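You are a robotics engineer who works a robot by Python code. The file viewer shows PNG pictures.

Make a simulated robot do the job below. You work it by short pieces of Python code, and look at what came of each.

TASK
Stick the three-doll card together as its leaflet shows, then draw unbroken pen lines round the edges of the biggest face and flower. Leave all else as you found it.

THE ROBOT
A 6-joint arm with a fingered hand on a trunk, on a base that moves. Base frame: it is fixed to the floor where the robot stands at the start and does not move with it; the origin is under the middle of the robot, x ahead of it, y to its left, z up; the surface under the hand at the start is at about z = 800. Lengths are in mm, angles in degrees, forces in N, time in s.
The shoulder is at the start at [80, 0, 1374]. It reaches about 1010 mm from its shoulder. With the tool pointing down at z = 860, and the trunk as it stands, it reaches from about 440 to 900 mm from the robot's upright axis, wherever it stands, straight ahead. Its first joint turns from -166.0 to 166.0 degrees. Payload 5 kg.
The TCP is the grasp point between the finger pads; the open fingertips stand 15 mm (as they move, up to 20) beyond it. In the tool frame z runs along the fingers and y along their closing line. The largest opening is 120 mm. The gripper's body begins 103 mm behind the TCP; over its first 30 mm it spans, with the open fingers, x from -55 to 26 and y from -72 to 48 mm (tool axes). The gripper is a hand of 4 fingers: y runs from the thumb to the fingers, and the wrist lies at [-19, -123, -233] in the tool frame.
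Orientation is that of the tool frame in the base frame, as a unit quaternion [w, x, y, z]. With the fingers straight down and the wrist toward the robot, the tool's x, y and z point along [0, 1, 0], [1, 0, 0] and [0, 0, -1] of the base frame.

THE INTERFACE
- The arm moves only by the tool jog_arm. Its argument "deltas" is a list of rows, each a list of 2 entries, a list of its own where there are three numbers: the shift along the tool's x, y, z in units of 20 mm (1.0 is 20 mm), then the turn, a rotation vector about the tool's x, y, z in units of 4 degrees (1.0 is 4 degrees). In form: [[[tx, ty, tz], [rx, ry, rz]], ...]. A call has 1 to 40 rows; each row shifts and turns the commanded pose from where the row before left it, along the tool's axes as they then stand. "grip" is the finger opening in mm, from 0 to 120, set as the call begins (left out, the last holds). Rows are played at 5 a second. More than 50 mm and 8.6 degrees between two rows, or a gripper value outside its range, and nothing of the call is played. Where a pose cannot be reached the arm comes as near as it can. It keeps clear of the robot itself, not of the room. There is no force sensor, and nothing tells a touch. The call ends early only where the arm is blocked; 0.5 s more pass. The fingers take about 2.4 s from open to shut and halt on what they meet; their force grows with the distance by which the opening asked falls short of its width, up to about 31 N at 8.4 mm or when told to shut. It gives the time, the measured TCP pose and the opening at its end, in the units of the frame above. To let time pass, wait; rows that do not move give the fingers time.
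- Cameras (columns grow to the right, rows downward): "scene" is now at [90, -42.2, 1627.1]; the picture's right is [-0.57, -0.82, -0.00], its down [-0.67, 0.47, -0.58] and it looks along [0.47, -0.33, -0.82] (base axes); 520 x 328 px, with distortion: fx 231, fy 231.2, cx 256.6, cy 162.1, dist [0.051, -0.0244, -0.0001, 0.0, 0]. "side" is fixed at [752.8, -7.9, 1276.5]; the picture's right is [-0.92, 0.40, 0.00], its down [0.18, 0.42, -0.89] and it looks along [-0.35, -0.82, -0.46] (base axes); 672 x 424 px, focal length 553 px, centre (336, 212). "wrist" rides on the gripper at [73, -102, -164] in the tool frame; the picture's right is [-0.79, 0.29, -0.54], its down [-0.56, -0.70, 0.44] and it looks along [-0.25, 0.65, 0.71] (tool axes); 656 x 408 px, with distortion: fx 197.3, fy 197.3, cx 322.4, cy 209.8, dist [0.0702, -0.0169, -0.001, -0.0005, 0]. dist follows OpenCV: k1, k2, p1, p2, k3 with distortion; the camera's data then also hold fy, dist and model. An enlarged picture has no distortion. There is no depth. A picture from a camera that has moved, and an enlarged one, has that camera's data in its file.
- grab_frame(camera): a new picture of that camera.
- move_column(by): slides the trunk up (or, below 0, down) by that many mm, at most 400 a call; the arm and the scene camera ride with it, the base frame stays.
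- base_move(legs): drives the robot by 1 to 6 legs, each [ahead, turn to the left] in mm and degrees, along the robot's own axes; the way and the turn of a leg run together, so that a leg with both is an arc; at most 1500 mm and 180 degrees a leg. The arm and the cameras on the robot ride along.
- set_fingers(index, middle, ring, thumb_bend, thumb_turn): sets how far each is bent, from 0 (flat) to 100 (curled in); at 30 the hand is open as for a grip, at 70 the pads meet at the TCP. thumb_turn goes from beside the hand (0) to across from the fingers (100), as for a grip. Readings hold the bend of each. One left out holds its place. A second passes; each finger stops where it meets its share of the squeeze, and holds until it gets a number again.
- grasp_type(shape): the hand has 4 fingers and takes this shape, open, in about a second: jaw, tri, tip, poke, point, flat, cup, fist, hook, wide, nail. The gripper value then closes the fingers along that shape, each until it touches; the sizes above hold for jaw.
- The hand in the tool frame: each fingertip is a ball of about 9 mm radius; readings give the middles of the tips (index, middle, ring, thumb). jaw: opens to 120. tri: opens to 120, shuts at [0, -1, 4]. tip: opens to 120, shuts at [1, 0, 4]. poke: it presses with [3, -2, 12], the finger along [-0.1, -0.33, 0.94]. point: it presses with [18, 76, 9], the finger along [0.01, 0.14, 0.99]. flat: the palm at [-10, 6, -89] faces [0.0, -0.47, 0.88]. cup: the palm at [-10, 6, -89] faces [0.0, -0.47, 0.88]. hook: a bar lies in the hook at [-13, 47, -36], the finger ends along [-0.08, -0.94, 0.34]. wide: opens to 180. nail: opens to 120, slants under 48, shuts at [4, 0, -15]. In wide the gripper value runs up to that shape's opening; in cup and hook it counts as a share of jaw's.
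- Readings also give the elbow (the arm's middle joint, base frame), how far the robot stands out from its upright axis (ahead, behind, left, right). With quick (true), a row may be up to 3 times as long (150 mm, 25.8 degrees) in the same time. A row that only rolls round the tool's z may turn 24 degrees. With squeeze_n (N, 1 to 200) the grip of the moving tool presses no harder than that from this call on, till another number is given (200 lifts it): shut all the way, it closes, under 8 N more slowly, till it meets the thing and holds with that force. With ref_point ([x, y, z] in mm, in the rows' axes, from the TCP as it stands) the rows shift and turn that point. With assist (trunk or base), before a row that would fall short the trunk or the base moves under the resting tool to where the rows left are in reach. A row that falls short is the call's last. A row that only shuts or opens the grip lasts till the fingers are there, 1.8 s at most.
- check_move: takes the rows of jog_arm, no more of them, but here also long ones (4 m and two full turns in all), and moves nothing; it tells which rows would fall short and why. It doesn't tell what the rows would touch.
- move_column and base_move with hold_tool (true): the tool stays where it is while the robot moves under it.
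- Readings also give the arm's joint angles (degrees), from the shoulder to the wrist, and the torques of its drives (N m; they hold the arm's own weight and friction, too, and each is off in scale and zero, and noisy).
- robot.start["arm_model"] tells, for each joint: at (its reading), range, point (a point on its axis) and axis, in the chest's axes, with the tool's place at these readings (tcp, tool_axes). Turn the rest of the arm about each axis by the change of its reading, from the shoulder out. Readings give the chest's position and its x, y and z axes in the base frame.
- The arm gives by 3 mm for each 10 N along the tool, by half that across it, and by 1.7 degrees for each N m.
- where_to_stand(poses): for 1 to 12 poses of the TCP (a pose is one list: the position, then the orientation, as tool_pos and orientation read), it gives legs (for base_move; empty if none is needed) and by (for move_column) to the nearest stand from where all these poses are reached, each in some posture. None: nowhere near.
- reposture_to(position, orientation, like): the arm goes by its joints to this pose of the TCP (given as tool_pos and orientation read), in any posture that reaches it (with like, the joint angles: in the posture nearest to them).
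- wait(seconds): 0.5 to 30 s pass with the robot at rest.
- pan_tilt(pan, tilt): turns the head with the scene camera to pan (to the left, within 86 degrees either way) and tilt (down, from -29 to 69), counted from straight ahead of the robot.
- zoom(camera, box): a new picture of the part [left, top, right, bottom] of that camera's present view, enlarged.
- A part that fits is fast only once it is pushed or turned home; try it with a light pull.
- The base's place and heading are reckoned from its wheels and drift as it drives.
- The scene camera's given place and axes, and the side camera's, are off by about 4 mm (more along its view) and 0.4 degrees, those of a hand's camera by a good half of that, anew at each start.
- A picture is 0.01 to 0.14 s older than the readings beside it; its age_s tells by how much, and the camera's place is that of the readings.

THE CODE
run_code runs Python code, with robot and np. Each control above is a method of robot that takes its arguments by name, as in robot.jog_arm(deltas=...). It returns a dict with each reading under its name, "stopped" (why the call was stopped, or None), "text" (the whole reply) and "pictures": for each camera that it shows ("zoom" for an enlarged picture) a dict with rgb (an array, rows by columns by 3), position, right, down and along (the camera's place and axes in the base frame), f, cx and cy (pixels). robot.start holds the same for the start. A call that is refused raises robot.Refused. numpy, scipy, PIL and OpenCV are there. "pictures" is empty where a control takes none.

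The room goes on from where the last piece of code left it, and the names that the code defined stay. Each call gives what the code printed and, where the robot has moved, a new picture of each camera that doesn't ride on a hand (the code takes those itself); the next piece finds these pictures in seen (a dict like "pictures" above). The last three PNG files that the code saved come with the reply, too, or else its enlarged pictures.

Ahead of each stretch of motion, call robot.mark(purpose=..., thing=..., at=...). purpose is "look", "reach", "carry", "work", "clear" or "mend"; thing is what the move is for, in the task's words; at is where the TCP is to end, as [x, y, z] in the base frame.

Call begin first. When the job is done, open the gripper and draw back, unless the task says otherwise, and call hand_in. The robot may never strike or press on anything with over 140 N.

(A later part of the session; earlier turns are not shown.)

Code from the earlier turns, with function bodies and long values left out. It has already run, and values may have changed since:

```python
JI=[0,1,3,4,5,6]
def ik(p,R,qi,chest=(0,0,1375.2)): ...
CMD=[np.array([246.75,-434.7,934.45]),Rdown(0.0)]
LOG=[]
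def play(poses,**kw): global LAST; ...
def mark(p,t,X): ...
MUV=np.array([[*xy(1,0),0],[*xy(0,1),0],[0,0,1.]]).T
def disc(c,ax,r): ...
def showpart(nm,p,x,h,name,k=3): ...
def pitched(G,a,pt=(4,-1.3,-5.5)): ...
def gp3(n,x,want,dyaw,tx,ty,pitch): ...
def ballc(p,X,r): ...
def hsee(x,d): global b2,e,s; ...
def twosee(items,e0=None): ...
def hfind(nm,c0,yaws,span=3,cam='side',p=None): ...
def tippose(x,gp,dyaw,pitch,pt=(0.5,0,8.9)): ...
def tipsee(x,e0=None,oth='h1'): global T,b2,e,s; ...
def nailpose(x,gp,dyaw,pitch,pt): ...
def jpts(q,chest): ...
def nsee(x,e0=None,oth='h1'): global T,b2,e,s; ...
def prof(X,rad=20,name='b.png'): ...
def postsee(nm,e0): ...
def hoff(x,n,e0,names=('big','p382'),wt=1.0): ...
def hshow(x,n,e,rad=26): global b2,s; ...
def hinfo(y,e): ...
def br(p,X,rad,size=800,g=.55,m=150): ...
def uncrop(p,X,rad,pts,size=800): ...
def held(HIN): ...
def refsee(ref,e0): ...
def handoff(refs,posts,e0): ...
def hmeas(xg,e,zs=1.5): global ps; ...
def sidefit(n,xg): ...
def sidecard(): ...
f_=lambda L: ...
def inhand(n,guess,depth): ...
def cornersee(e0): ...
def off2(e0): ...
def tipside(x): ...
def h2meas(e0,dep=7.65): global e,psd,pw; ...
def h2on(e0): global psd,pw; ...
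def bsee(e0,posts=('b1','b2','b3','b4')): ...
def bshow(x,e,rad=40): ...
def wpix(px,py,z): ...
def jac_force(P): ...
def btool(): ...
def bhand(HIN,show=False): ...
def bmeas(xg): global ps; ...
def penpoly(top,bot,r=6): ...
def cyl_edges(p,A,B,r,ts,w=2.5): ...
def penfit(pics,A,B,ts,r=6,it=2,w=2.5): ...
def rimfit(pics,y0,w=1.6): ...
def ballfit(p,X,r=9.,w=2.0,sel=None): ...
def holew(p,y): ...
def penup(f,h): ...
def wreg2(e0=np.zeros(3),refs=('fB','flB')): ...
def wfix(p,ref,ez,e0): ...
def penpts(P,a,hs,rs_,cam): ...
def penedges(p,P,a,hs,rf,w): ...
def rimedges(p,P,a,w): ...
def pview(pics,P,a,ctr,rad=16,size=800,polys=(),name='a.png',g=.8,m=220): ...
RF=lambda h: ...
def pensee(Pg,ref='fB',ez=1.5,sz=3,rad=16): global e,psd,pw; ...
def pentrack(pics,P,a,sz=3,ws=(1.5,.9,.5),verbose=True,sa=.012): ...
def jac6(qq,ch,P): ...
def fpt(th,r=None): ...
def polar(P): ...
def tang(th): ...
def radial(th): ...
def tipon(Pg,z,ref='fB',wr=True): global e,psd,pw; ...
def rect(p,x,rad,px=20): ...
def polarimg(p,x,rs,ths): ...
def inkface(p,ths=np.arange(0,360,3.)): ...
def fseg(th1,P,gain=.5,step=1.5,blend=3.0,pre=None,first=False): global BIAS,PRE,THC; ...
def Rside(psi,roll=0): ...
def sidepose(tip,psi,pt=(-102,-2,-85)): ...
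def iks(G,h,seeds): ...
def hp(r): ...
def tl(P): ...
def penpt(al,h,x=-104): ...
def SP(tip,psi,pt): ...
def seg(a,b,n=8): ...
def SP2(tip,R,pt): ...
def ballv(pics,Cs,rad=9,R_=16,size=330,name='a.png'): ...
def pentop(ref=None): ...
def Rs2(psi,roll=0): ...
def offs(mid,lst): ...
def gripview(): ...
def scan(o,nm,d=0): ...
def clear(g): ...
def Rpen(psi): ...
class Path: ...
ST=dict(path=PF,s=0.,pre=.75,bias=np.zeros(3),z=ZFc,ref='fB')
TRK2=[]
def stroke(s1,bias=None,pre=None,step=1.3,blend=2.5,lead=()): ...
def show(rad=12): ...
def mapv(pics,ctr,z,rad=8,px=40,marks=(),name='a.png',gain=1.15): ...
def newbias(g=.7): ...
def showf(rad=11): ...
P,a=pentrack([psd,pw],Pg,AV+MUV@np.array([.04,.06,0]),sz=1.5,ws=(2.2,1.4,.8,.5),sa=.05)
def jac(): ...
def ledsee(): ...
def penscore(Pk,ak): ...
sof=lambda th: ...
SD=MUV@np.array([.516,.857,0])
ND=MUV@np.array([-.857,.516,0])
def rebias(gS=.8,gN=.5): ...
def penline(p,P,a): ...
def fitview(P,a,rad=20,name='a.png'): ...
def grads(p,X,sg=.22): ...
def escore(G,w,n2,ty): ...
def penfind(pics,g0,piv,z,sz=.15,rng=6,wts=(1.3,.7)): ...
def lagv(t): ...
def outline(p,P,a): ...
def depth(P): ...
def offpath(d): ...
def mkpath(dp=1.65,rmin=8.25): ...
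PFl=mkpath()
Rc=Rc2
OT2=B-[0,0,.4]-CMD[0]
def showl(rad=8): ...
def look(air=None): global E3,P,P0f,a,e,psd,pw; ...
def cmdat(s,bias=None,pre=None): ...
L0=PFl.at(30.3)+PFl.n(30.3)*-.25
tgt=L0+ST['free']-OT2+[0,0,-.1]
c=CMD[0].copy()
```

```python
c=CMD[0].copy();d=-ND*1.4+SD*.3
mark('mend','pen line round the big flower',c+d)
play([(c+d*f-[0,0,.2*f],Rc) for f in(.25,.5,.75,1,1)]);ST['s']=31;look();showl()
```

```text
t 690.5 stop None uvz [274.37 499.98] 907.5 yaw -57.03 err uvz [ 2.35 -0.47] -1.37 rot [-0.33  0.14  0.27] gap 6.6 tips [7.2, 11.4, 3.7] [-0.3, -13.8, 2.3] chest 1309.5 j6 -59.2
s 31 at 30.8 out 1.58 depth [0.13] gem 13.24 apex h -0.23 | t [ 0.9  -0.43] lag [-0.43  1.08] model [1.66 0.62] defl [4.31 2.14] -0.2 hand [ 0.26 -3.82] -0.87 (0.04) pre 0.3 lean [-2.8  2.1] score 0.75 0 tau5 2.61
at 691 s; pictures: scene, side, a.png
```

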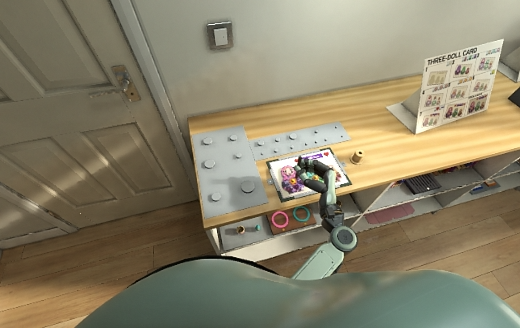

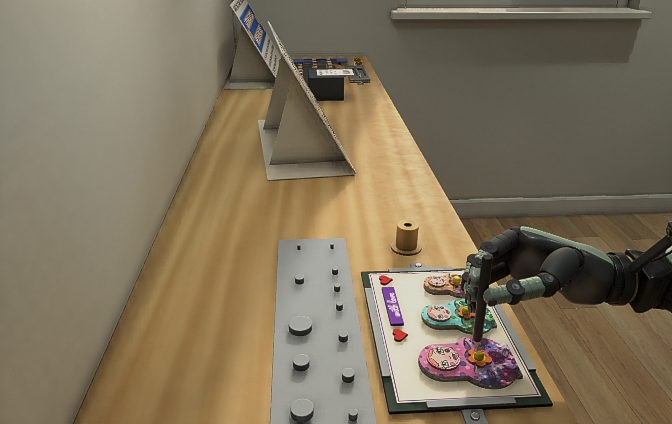

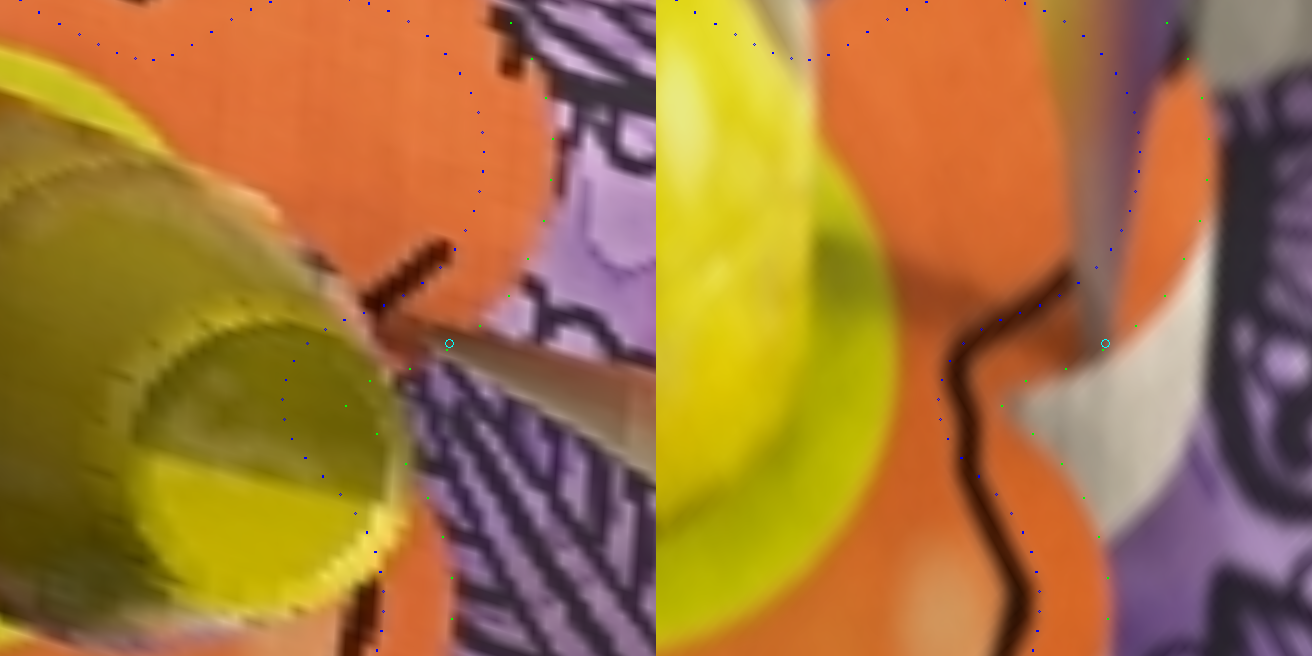

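```python
np.set_printoptions(linewidth=200)
print(jac())
qp=None
for c0,c1,l in LOG[-30:]:
    if abs(c1[2,0])<.9 or c0[2]>920:continue
    q=ik(c0,c1,l['joint angles'],l['chest position'])[0];ks=[k for k in TRK2 if np.allclose(k['cmd'],c0) and 'E3' in k]
    print(l['time'],'dq',(q-qp)[JI].round(2) if qp is not None else '','err',(np.array(l['joint angles'])-q)[JI].round(2),'hand',np.round([MUV@ks[-1]['E3']@SD,MUV@ks[-1]['E3']@ND,ks[-1]['E3'][2]],2) if ks else '','read z',round(l['tool_pos'][2]-c0[2],1),'tau',np.array(l['joint torques'])[[1,3,4]]);qp=q
```

```text
[[ 0.73 -0.52  0.  ]
 [ 0.77  0.39  0.8 ]
 [ 0.13  0.07  0.76]
 [-0.1   0.12  0.42]
 [ 0.45  0.06  0.04]
 [-0.14  0.01  0.08]]
641.4 dq  err [-0.07  0.24 -0.61  0.6  -0.16 -0.81] hand  read z -2.7 tau [15.2  11.59  2.49]
642.0 dq [ 0.12 -0.21 -0.11  0.22 -0.16 -0.37] err [-0.08  0.26 -0.5   0.48 -0.1  -0.73] hand  read z -0.6 tau [15.09 11.3   2.65]
644.3 dq [ 0.18  1.35 -1.74  0.25 -0.23 -0.44] err [ 0.04  0.3  -0.56  0.43 -0.37 -0.59] hand  read z -1.8 tau [16.36 10.88  2.2 ]
646.0 dq [-0.66  1.08 -1.23  0.17  0.63 -0.31] err [ 0.09  0.23 -0.43  0.36 -0.4  -0.49] hand [ 0.12 -2.53 -0.01] read z -1.3 tau [14.17  9.66  1.15]
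646.9 dq [ 0.11  0.04  0.03 -0.06 -0.1   0.1 ] err [-0.01  0.28 -0.55  0.32 -0.3  -0.49] hand [ 0.98 -2.34 -0.51] read z -1.4 tau [16.25 10.25  2.03]
648.8 dq [-1.18  0.77 -0.86  0.18  1.15 -0.32] err [ 0.07  0.11 -0.29  0.34 -0.36 -0.47] hand [-0.55 -2.41 -0.33] read z -1.0 tau [16.14 11.09  2.25]
650.9 dq [-1.48  0.29 -0.35  0.21  1.46 -0.35] err [ 0.05  0.23 -0.34  0.43 -0.32 -0.52] hand [ 0.05 -2.31 -0.22] read z -0.6 tau [16.8  10.38  2.34]
653.0 dq [-1.3  -1.    1.12  0.06  1.31 -0.11] err [ 0.06  0.23 -0.25  0.37 -0.32 -0.51] hand [ 0.03 -2.74 -0.01] read z -0.4 tau [15.5  10.79  2.23]
655.3 dq [-0.74 -1.55  1.71 -0.05  0.76  0.07] err [ 0.1   0.18 -0.47  0.62 -0.38 -0.88] hand [ 0.28 -3.23 -0.3 ] read z -1.0 tau [13.7   9.93  1.39]
657.4 dq [ 0.13 -1.45  1.6  -0.14 -0.11  0.22] err [ 0.07  0.12 -0.37  0.56 -0.38 -0.7 ] hand [ 0.11 -2.81 -0.36] read z -1.1 tau [14.57 10.99  2.22]
659.5 dq [ 1.1  -1.18  1.25 -0.17 -1.08  0.3 ] err [ 0.06  0.11 -0.32  0.54 -0.29 -0.7 ] hand [-0.4  -2.02 -0.74] read z -0.3 tau [14.91 11.83  2.34]
660.8 dq [-0.79  0.85 -0.64 -0.09  0.81  0.12] err [ 0.15  0.15 -0.27  0.42 -0.5  -0.62] hand [-0.46 -2.92 -0.14] read z 0.2 tau [14.29 11.66  2.18]
663.5 dq [ 1.21 -0.81  0.56  0.08 -1.23 -0.1 ] err [ 0.15  0.27 -0.54  0.74 -0.37 -0.82] hand [ 0.61 -2.73 -0.49] read z -0.3 tau [13.27 10.56  1.92]
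665.4 dq [ 1.58 -0.03  0.05 -0.17 -1.56  0.31] err [-0.03  0.09 -0.38  0.51 -0.21 -0.63] hand [ 0.04 -1.26 -0.28] read z -1.1 tau [13.36 11.16  2.25]
666.1 dq [ 0.   -0.01  0.07 -0.05  0.01  0.08] err [-0.03  0.1  -0.46  0.56 -0.22 -0.71] hand [-0.01 -1.34 -0.67] read z -1.5 tau [14.64 10.52  2.21]
668.2 dq [-1.53  0.1  -0.14  0.18  1.5  -0.32] err [-0.01  0.2  -0.41  0.39 -0.23 -0.49] hand [ 0.52 -2.17 -0.14] read z 0.3 tau [13.93 11.01  2.15]
669.7 dq [ 0.81 -0.4   0.43 -0.1  -0.8   0.19] err [ 0.08  0.2  -0.55  0.59 -0.33 -0.68] hand [ 0.49 -2.3  -0.43] read z -1.0 tau [13.4  11.26  2.09]
671.6 dq [ 1.36 -0.12  0.14 -0.14 -1.34  0.26] err [ 0.12  0.22 -0.48  0.53 -0.39 -0.64] hand [ 0.06 -2.35 -0.39] read z -1.6 tau [13.38 10.89  2.13]
673.3 dq [ 0.13  0.43  0.4  -0.6  -0.02  1.03] err [-0.01  0.09 -0.38  0.53 -0.27 -0.67] hand [-0.31 -1.97 -0.96] read z -0.6 tau [14.07 11.46  2.53]
675.0 dq [  5.63  -2.26   6.62 -10.22  -5.55   7.92] err [ 0.16  0.14 -0.2   0.15 -0.42 -0.49] hand [-0.72 -3.18 -0.4 ] read z -1.6 tau [12.23 11.55  2.8 ]
677.4 dq [-0.04  0.82 -1.53  0.41  0.07 -0.82] err [ 0.2   0.12 -0.17  0.14 -0.39 -0.46] hand [-0.92 -3.13 -0.36] read z -0.7 tau [12.95 10.47  2.64]
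679.2 dq [ 0.3   0.67 -0.75  0.08 -0.3  -0.11] err [ 0.1   0.25 -0.32  0.06 -0.29 -0.46] hand [ 0.44 -3.11 -0.21] read z -0.6 tau [13.93 10.83  2.65]
681.4 dq [-0.23  0.95 -0.98 -0.01  0.23 -0.03] err [ 0.03  0.2  -0.03 -0.04 -0.32 -0.23] hand [-0.06 -3.12  0.37] read z -0.2 tau [14.17 11.71  2.57]
682.3 dq [ 0.36 -0.18  0.12  0.07 -0.35 -0.08] err [-0.02  0.18 -0.16  0.09 -0.17 -0.34] hand [ 0.29 -2.72  0.08] read z -1.0 tau [14.38 10.72  2.66]
684.4 dq [-1.23  0.33 -0.36 -0.12  1.23  0.02] err [ 0.21  0.16 -0.1   0.01 -0.4  -0.26] hand [-0.76 -3.7   0.07] read z -0.8 tau [14.12 11.62  2.36]
685.7 dq [-0.24  0.5  -0.46 -0.05  0.24  0.05] err [ 0.25  0.26 -0.24  0.06 -0.44 -0.41] hand [-0.53 -3.78 -0.38] read z -0.3 tau [15.17 10.49  2.64]
688.0 dq [-1.01  0.19 -0.24 -0.08  1.01 -0.01] err [ 0.26  0.27 -0.19  0.04 -0.44 -0.3 ] hand [-0.12 -4.24  0.48] read z -1.8 tau [15.82 11.32  2.81]
689.4 dq [ 1.2  -0.54  0.74  0.02 -1.2   0.17] err [ 0.16  0.31 -0.43  0.12 -0.44 -0.57] hand [ 0.13 -4.15 -1.02] read z -1.3 tau [15.34 11.27  2.58]
690.5 dq [ 0.16  0.14 -0.18  0.04 -0.16 -0.06] err [ 0.1   0.27 -0.35  0.08 -0.38 -0.52] hand [ 0.26 -3.82 -0.87] read z -1.4 tau [13.96 11.    2.61]
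at 691 s; pictures: none, as the robot has not moved
```

```python
HZ=HN=0;AS,AN=1.2,.3
c=CMD[0].copy();d=(PFl.at(30.6)-PFl.n(30.6)*.25-P)*[1,1,0];print(np.round([d@SD,d@ND],2));d+=ND*.25
ST.update(s=30.6,bias=-.3*SD+1.15*ND,pre=.85)
mark('work','pen line round the big flower',cmdat(33.6))
stroke(33.6,lead=[c+d*.5+[0,0,.15],c+d,c+d-[0,0,.55]],step=.9,blend=1.5);showl()
```

```text
[0.62 1.74]
t 692.4 stop None uvz [274.76 505.21] 907.6 yaw -57.11 err uvz [1.52 0.02] -0.72 rot [-0.42  0.13  0.19] gap 6.6 tips [7.2, 11.4, 3.7] [-0.3, -13.8, 2.3] chest 1309.5 j6 -58.6
s 33.6 at 34.55 out 0.27 depth [1.44] gem 14.93 apex h -0.13 | t [0.88 0.48] lag [-0.16  1.1 ] model [0.85 1.23] defl [4.4  1.97] -0.23 hand [-0.1  -3.67] -0.18 (0.2) pre 0.85 lean [-3.1  2.1] score 0.73 0.69 tau5 2.58
at 692 s; pictures: scene, side, a.png
```

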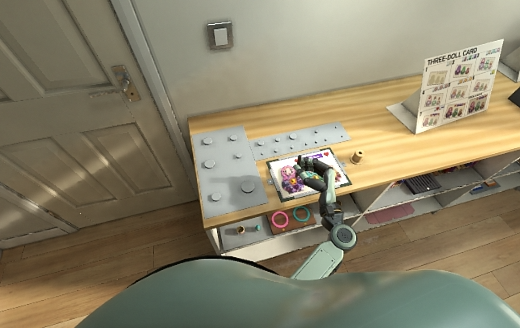

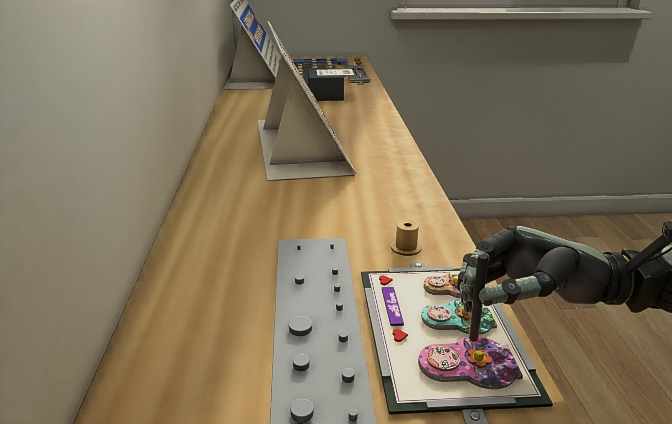

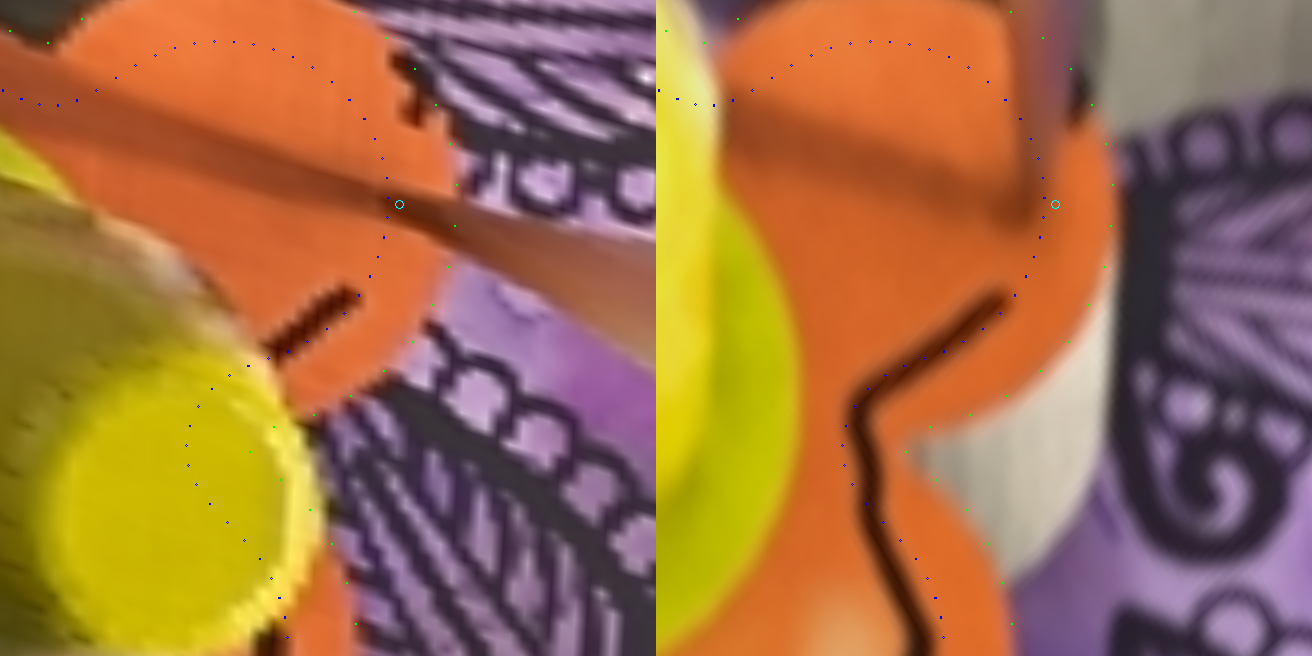

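```python
c=CMD[0].copy();d=-SD*4.0-ND*.55
mark('mend','pen line round the big flower',c+d)
play([(c-[0,0,.35],Rc)]+[(c+d*f-[0,0,.35-.2*f],Rc) for f in(.2,.4,.6,.8,1,1)]);ST['s']=32;look();showl()
```

```text
t 694.0 stop None uvz [272.41 499.51] 907.4 yaw -57.03 err uvz [ 0.77 -1.96] -0.77 rot [-0.33  0.14  0.27] gap 6.6 tips [7.2, 11.4, 3.7] [-0.3, -13.8, 2.3] chest 1309.5 j6 -59.1
s 32 at 29.7 out 0.99 depth [0.72] gem 11.73 apex h -0.27 | t [ 0.79 -0.61] lag [1.13 0.67] model [0.89 1.12] defl [4.4  2.46] -0.24 hand [-1.39 -3.74] -0.17 (0.07) pre 1.0 lean [-2.3  1.9] score 0.71 0.64 tau5 2.74
at 694 s; pictures: scene, side, a.png
```

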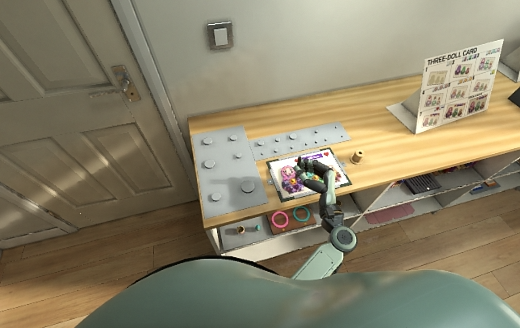

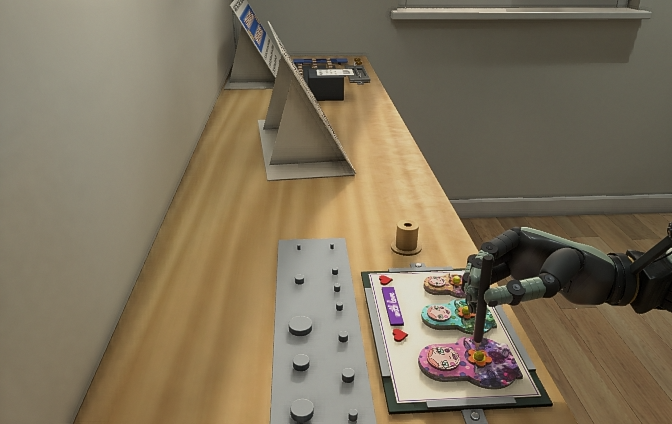

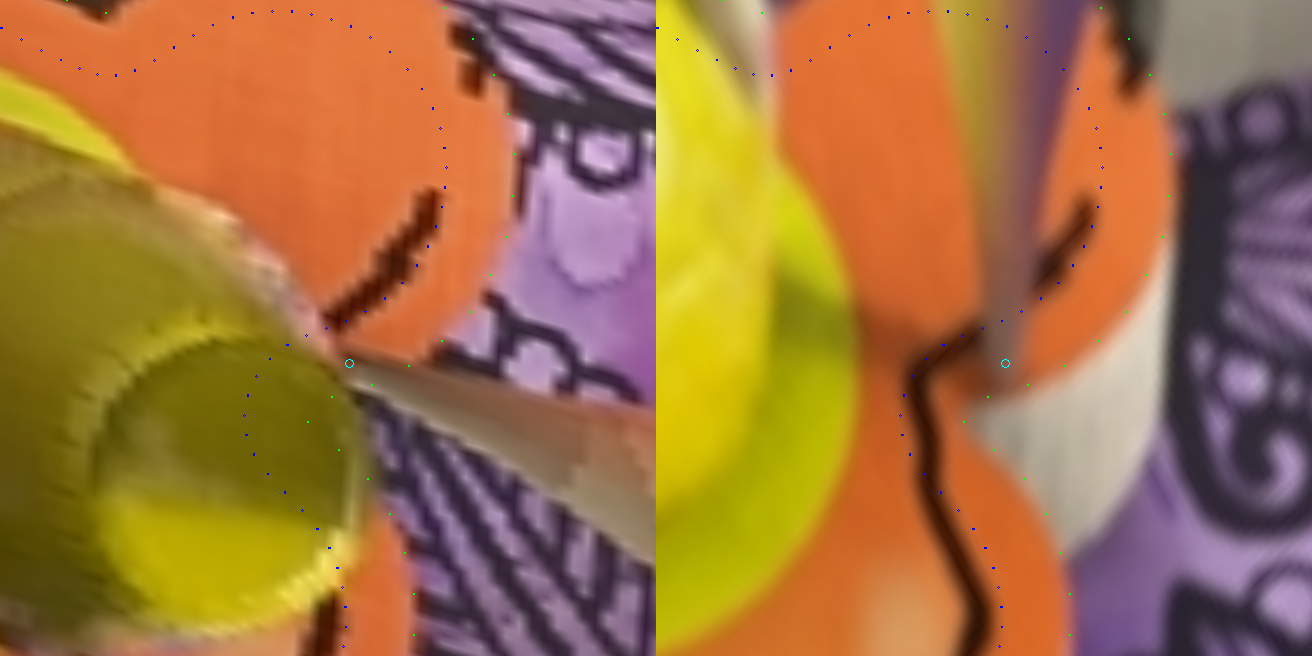

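```python
AS,AN=1.6,.35
ST.update(s=32.,bias=-.35*SD+.95*ND,pre=1.5)
c=CMD[0].copy();c1=PFl.at(31.8)+ST['bias']+.4*SD-OT2-[0,0,1.0]
mark('work','pen line round the big flower',cmdat(38.5))
stroke(38.5,lead=[(c+c1)/2+ND*.3,c1,c1-[0,0,.5]],step=1.2,blend=1.2);showl()
```

```text
t 696.2 stop None uvz [272.61 507.42] 907.8 yaw -57.11 err uvz [ 1.67 -1.09] 0.13 rot [-0.42  0.13  0.19] gap 6.6 tips [7.2, 11.4, 3.7] [-0.3, -13.8, 2.3] chest 1309.5 j6 -58.1
s 38.5 at 37.4 out -0.66 depth [2.38] gem 14.11 apex h -0.3 | t [0.3  0.95] lag [0.55 2.21] model [-0.29  1.3 ] defl [4.37 1.65] -0.08 hand [-0.77 -4.46] 0.16 (0.19) pre 1.5 lean [-3.  2.] score 0.73 0.65 tau5 2.58
at 696 s; pictures: scene, side, a.png
```

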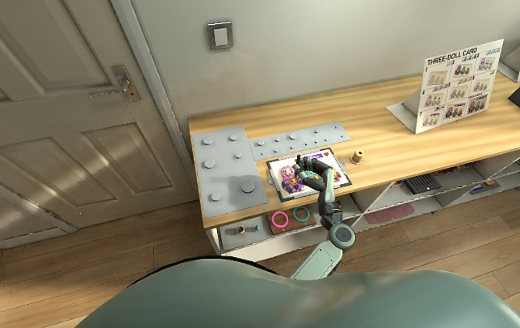

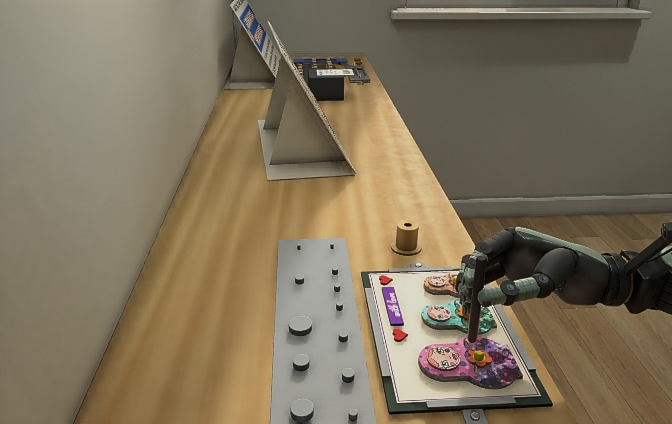

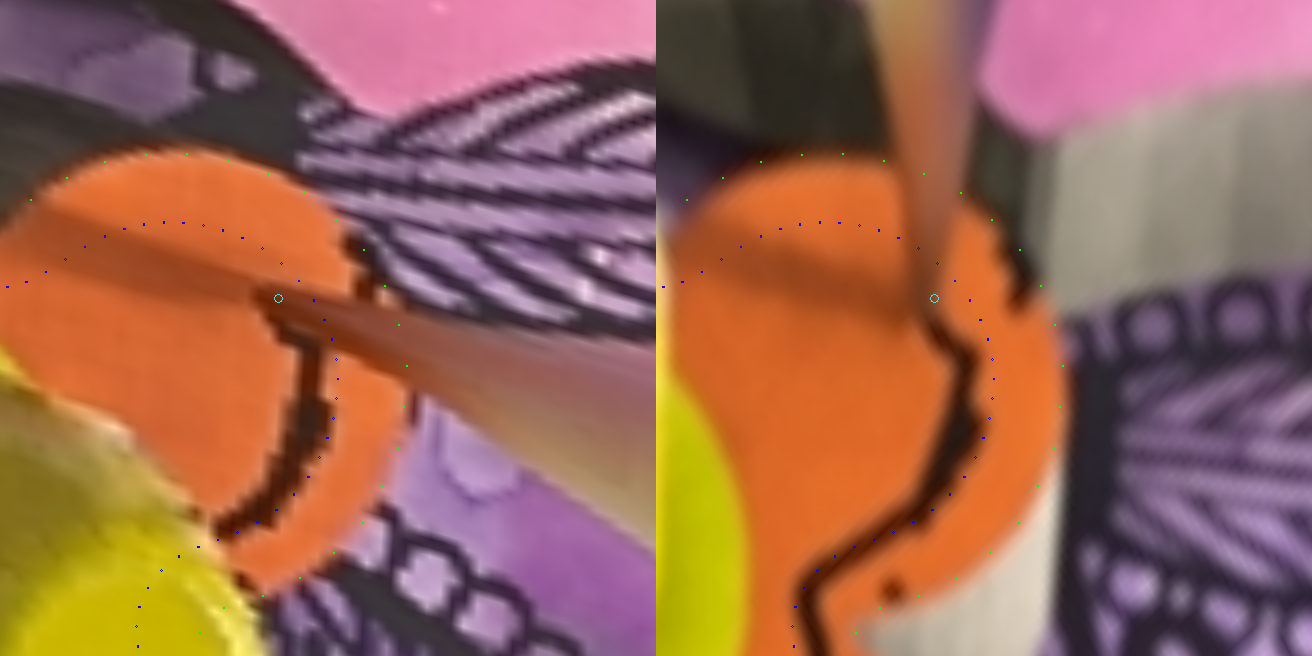

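```python
PCOR=MUV@np.array([-.35,0,0])
ST.update(s=37.6,bias=.1*SD+1.4*ND)
mark('work','pen line round the big flower',cmdat(44.))
stroke(44.,pre=1.5,step=1.2,blend=1.5);showl()
```

```text
t 697.7 stop None uvz [266.15 505.9 ] 907.6 yaw -57.11 err uvz [ 1.09 -1.44] -0.07 rot [-0.42  0.13  0.19] gap 6.6 tips [7.2, 11.4, 3.7] [-0.3, -13.8, 2.3] chest 1309.5 j6 -57.8
s 44.0 at 45.7 out -0.03 depth [1.57] gem 8.6 apex h -0.82 | t [-0.35  0.94] lag [-0.08  0.46] model [-1.32  1.56] defl [4.73 2.96] -0.71 hand [-0.52 -4.02] 0.24 (0.16) pre 1.5 lean [-0.9  1.5] score 0.72 0.7 tau5 2.54
at 698 s; pictures: scene, side, a.png
```

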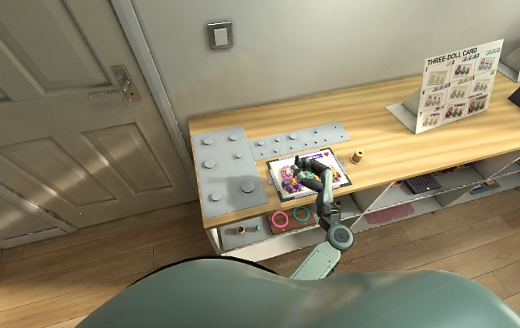

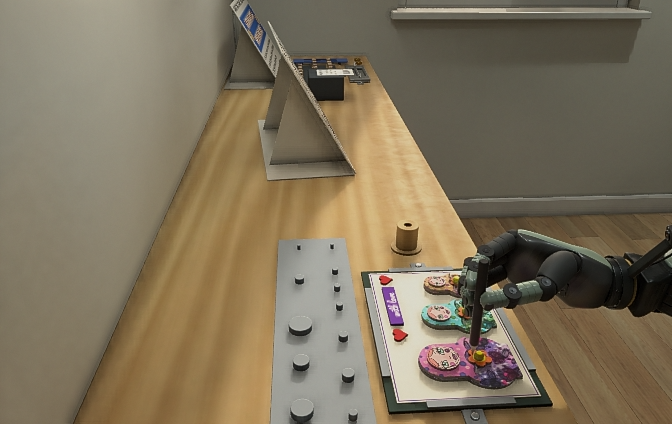

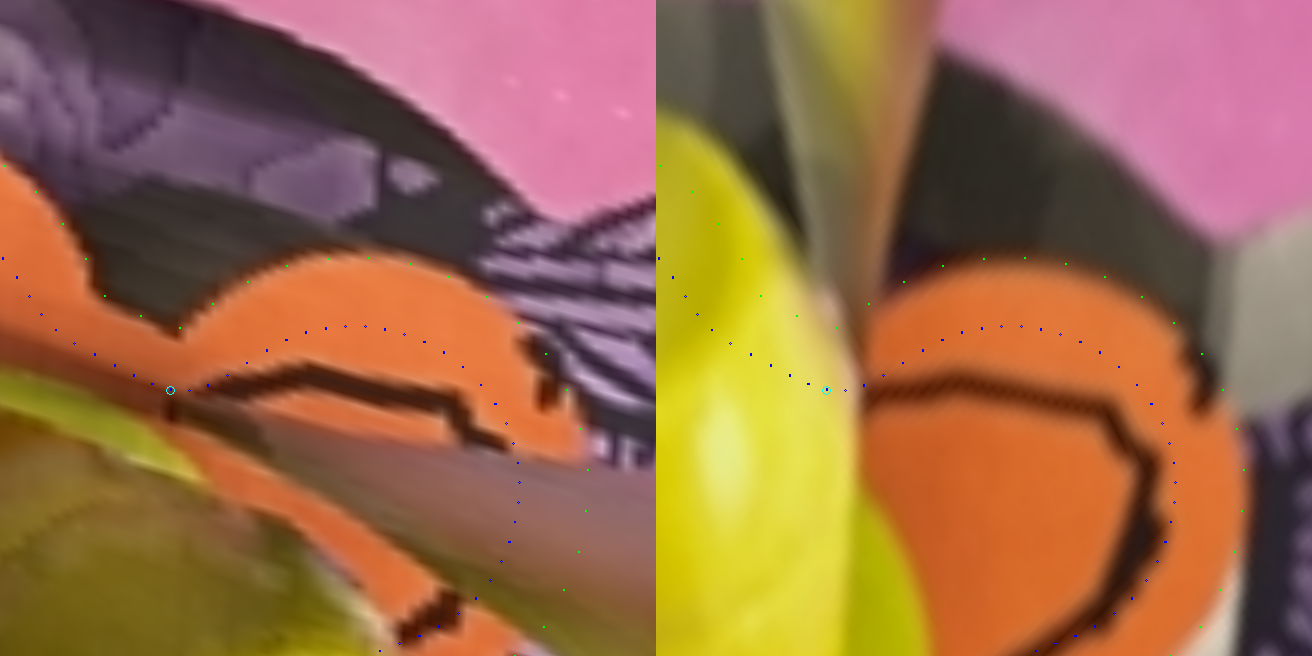

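```python
AS=1.1;ST.update(s=45.7,bias=.2*SD+.9*ND)
mark('work','pen line round the big flower',cmdat(52.))
stroke(52.,pre=1.55,step=1.2,blend=1.5);showl()
```

```text
t 699.2 stop None uvz [260.16 510.9 ] 907.1 yaw -57.11 err uvz [ 0.32 -1.12] -0.52 rot [-0.42  0.13  0.19] gap 6.6 tips [7.2, 11.4, 3.7] [-0.3, -13.8, 2.3] chest 1309.5 j6 -56.7
s 52.0 at 53.35 out -0.69 depth [2.41] gem 10.52 apex h -0.56 | t [-0.15  0.99] lag [1.04 0.01] model [0.36 1.25] defl [4.17 2.53] -0.42 hand [-1.09 -3.15] 0.24 (0.13) pre 1.55 lean [-2.1  1.9] score 0.73 0 tau5 2.39
at 699 s; pictures: scene, side, a.png
```

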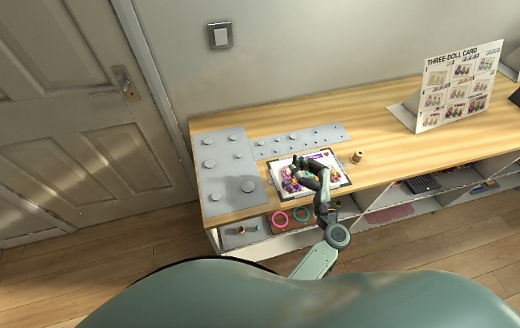

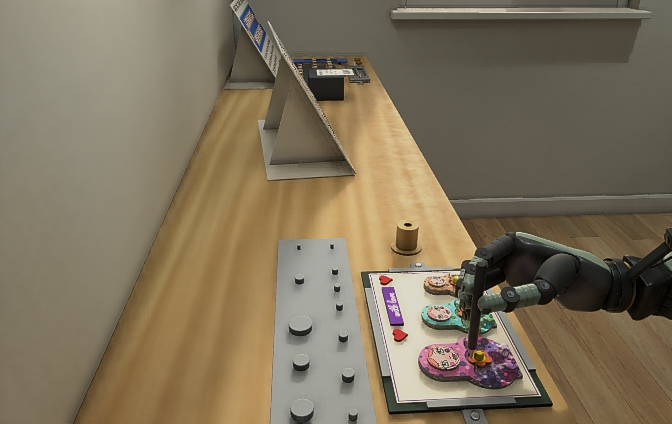

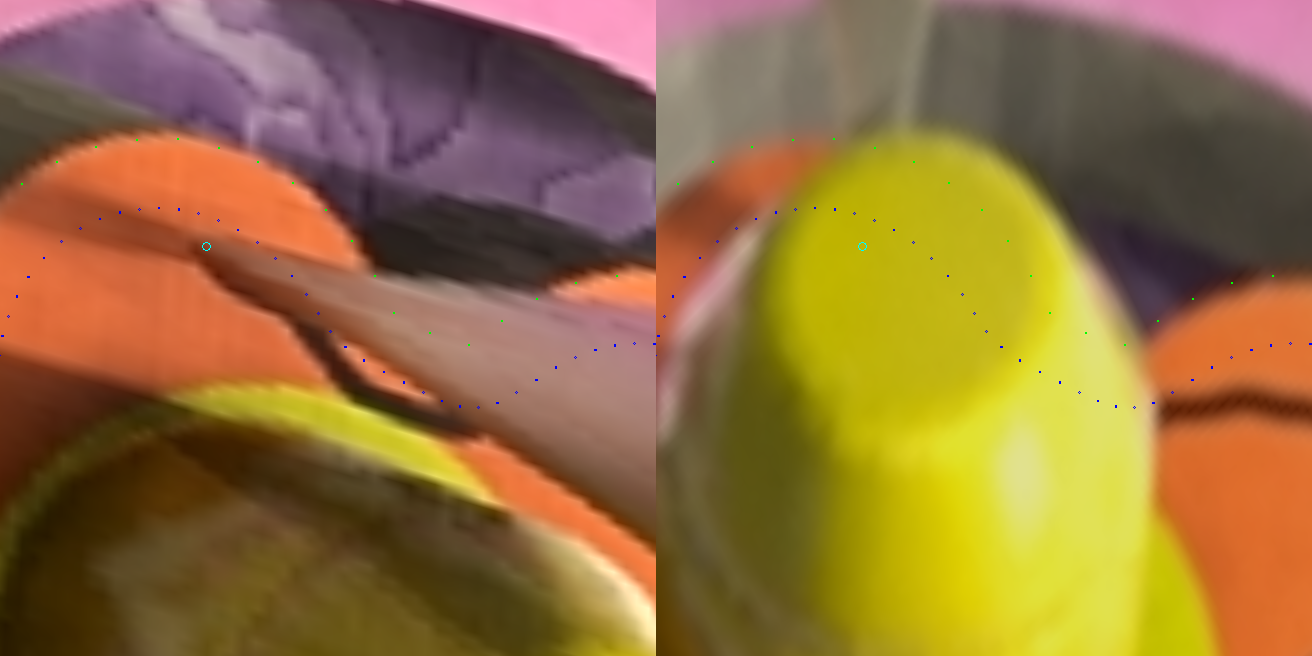

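```python
ST.update(s=53.5,bias=.9*SD+.45*ND)
mark('work','pen line round the big flower',cmdat(59.5))
stroke(59.5,pre=1.55,step=1.2,blend=1.2);showl()
```

```text
t 701.0 stop None uvz [255.26 508.55] 908.1 yaw -57.11 err uvz [ 1.17 -1.03] 0.48 rot [-0.42  0.13  0.19] gap 6.6 tips [7.2, 11.4, 3.7] [-0.3, -13.8, 2.3] chest 1309.5 j6 -56.6
s 59.5 at 59.4 out 0.34 depth [1.37] gem 10.75 apex h -0.39 | t [-0.99 -0.13] lag [-0.23  0.04] model [-0.19  0.4 ] defl [5.39 3.13] -0.38 hand [-1.06 -3.78] 0.35 (0.58) pre 1.55 lean [-1.7  0.7] score 0.72 0.65 tau5 2.18
at 701 s; pictures: scene, side, a.png
```

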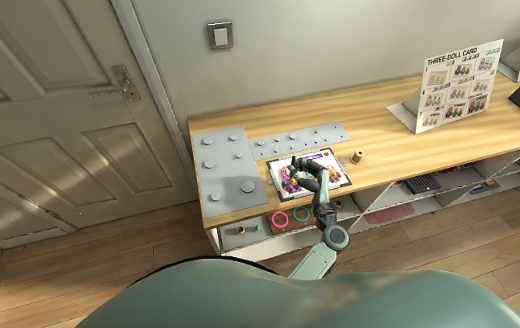

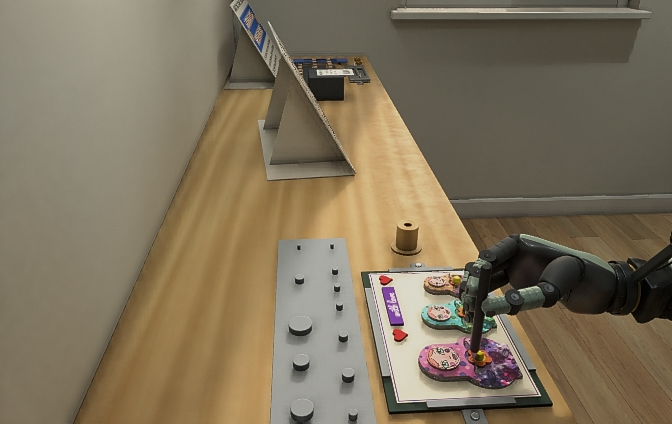

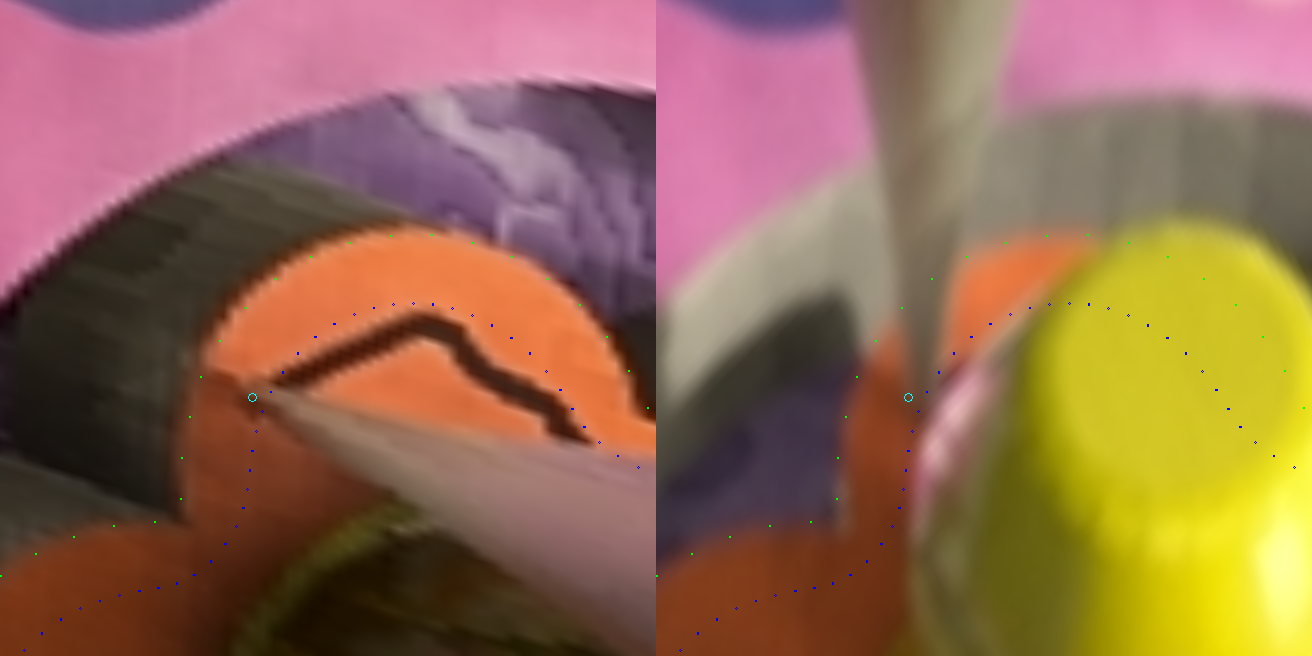

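```python
ST.update(s=59.4,bias=.6*SD+.15*ND)
mark('work','pen line round the big flower',cmdat(63.4))
stroke(63.4,pre=1.5,step=1.1,blend=1.5);showl()
```

```text
t 702.0 stop None uvz [254.23 503.95] 908.3 yaw -57.12 err uvz [ 1.32 -1.64] 0.63 rot [-0.4  -0.03  0.2 ] gap 6.5 tips [7.2, 11.4, 3.7] [-0.3, -13.8, 2.3] chest 1309.5 j6 -57.0
s 63.4 at 60.75 out 0.59 depth [1.1] gem 10.03 apex h -0.44 | t [-0.93 -0.38] lag [-2.81 -0.84] model [-0.48  0.22] defl [7.11 3.94] -0.26 hand [-0.19 -3.73] 0.13 (0.94) pre 1.5 lean [-2.7 -0.4] score 0.71 0 tau5 1.57
at 702 s; pictures: scene, side, a.png
```

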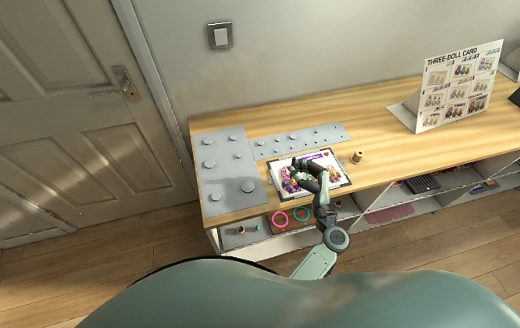

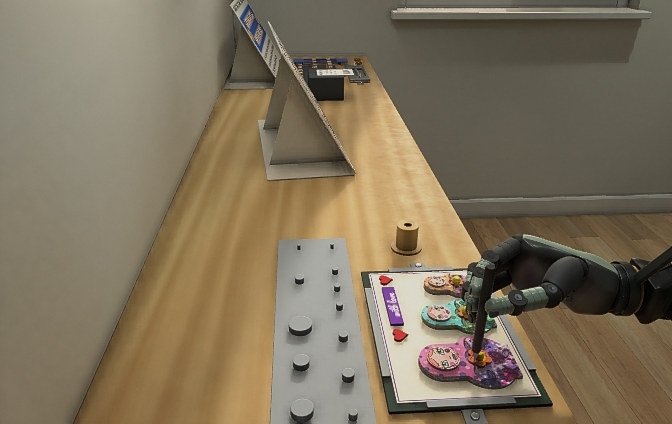

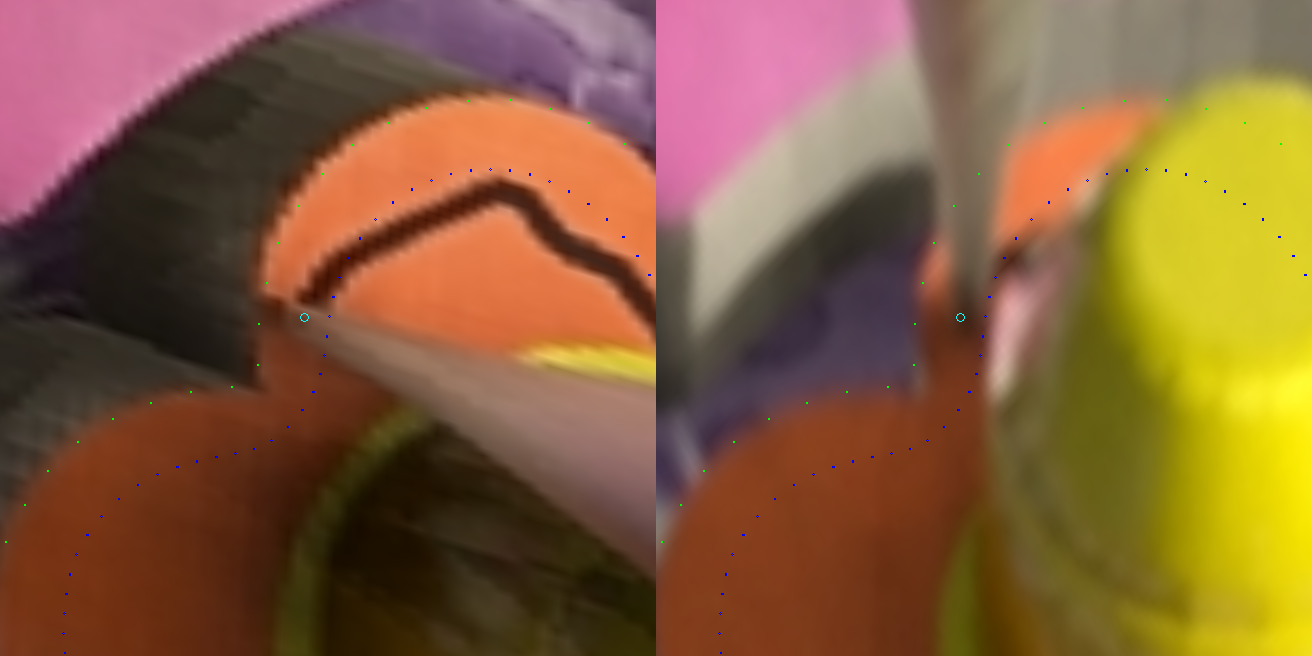

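```python
c=CMD[0].copy();d=MUV@np.array([.25,-.6,0])
mark('work','pen line round the big flower',c+d+[0,0,.4])
play([(c+d*.5+[0,0,.2],Rc),(c+d+[0,0,.4],Rc),(c+d+[0,0,.4],Rc)]);ST['pre']=1.1;look();showl()
```

```text
t 702.7 stop None uvz [254.11 503.38] 908.5 yaw -57.2 err uvz [ 0.95 -1.61] 0.43 rot [-0.32 -0.03  0.12] gap 6.5 tips [7.2, 11.4, 3.7] [-0.3, -13.8, 2.3] chest 1309.5 j6 -57.2
s 63.4 at 63.5 out 0.23 depth [1.18] gem 8.67 apex h -0.26 | t [-0.98  0.22] lag [-0.8  -0.56] model [-0.48  0.22] defl [5.71 3.51] -0.35 hand [-0.8  -3.58] -0.01 (0.81) pre 1.1 lean [-2.5  0.6] score 0.74 0 tau5 2.18
at 703 s; pictures: scene, side, a.png
```

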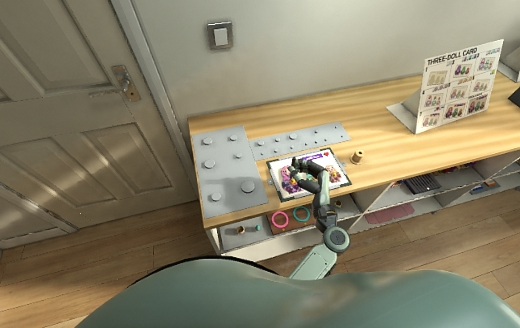

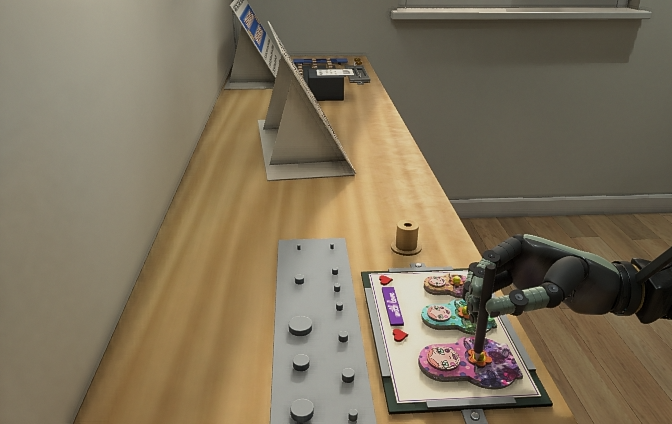

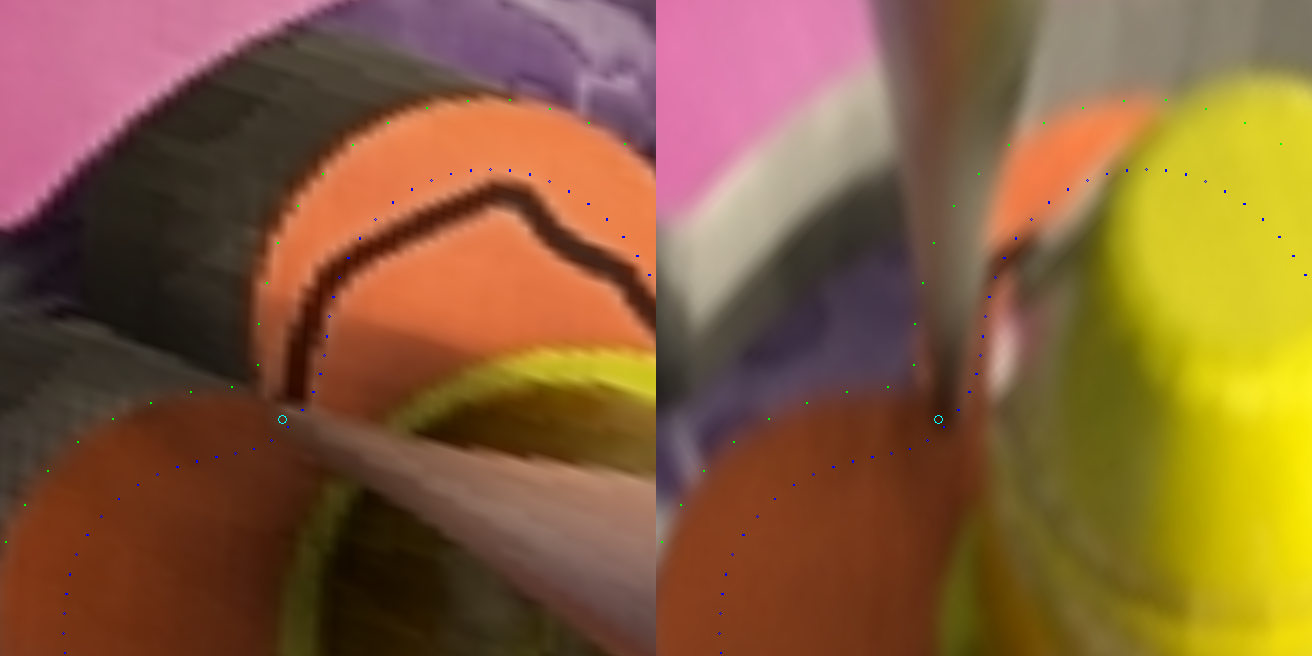

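```python
AS=1.5;ST.update(s=63.4,bias=.1*SD-.05*ND)
mark('work','pen line round the big flower',cmdat(69.))
stroke(69.,pre=1.25,step=1.1,blend=1.2);showl()
```

```text
t 704.2 stop None uvz [248.99 500.74] 906.7 yaw -57.1 err uvz [ 1.2  -1.43] -1.22 rot [-0.58  0.11  0.19] gap 6.5 tips [8.0, 11.4, 4.6] [-0.3, -13.8, 2.3] chest 1309.5 j6 -57.1
s 69.0 at 65.35 out -0.69 depth [2.39] gem 8.99 apex h -0.33 | t [-0.66  0.75] lag [-3.93  2.25] model [-1.39 -0.01] defl [7.93 1.76] -0.39 hand [ 0.1  -4.65] 0.09 (1.35) pre 1.25 lean [-5.   0.1] score 0.78 0 tau5 1.81
at 704 s; pictures: scene, side, a.png
```

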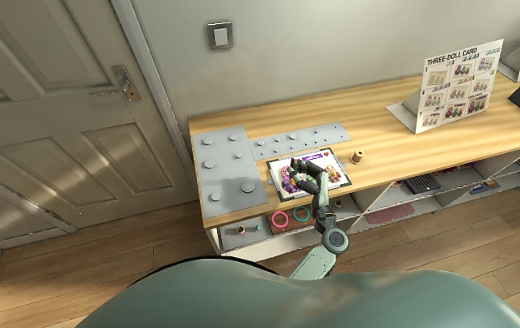

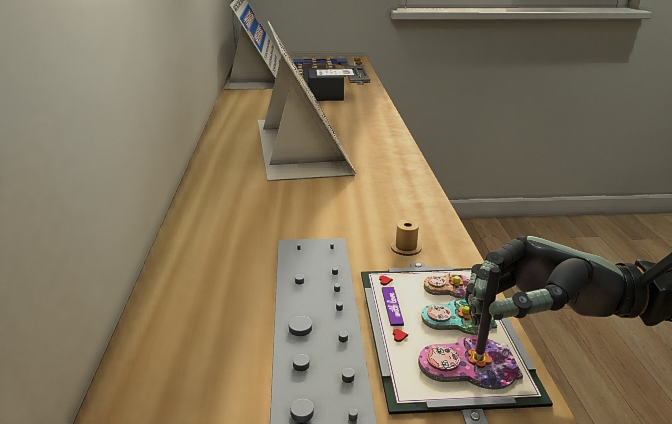

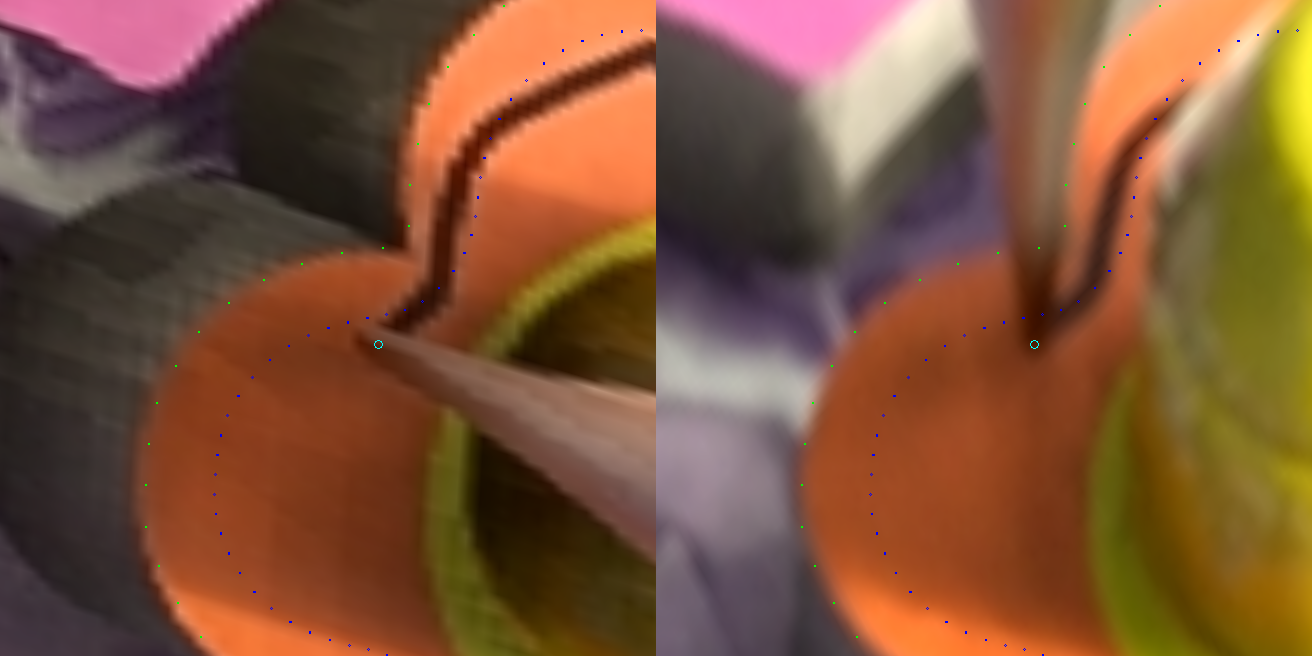

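```python
c=CMD[0].copy();d=MUV@np.array([.2,1.2,0])
mark('work','pen line round the big flower',c+d+[0,0,.4])
play([(c+d*.6,Rc),(c+d+[0,0,.15],Rc),(c+d+[0,0,.4],Rc),(c+d+[0,0,.4],Rc)]);ST['pre']=.85;ST['s']=68;ST['free']=-2*SD+ND;look();showl()
```

```text
t 705.1 stop None uvz [249.16 502.07] 908.2 yaw -57.11 err uvz [ 1.17 -1.3 ] -0.12 rot [-0.42  0.13  0.19] gap 6.5 tips [8.5, 12.7, 3.6] [-0.3, -13.8, 2.3] chest 1309.5 j6 -57.0
s 68 at 67.55 out -0.26 depth [1.98] gem 10.79 apex h -0.33 | t [-0.89  0.45] lag [-1.54  1.08] model [-1.31  0.07] defl [6.19 2.17] -0.51 hand [-0.55 -3.88] -0.19 (0.92) pre 0.85 lean [-3.3  0.8] score 0.82 0 tau5 2.31
at 705 s; pictures: scene, side, a.png
```

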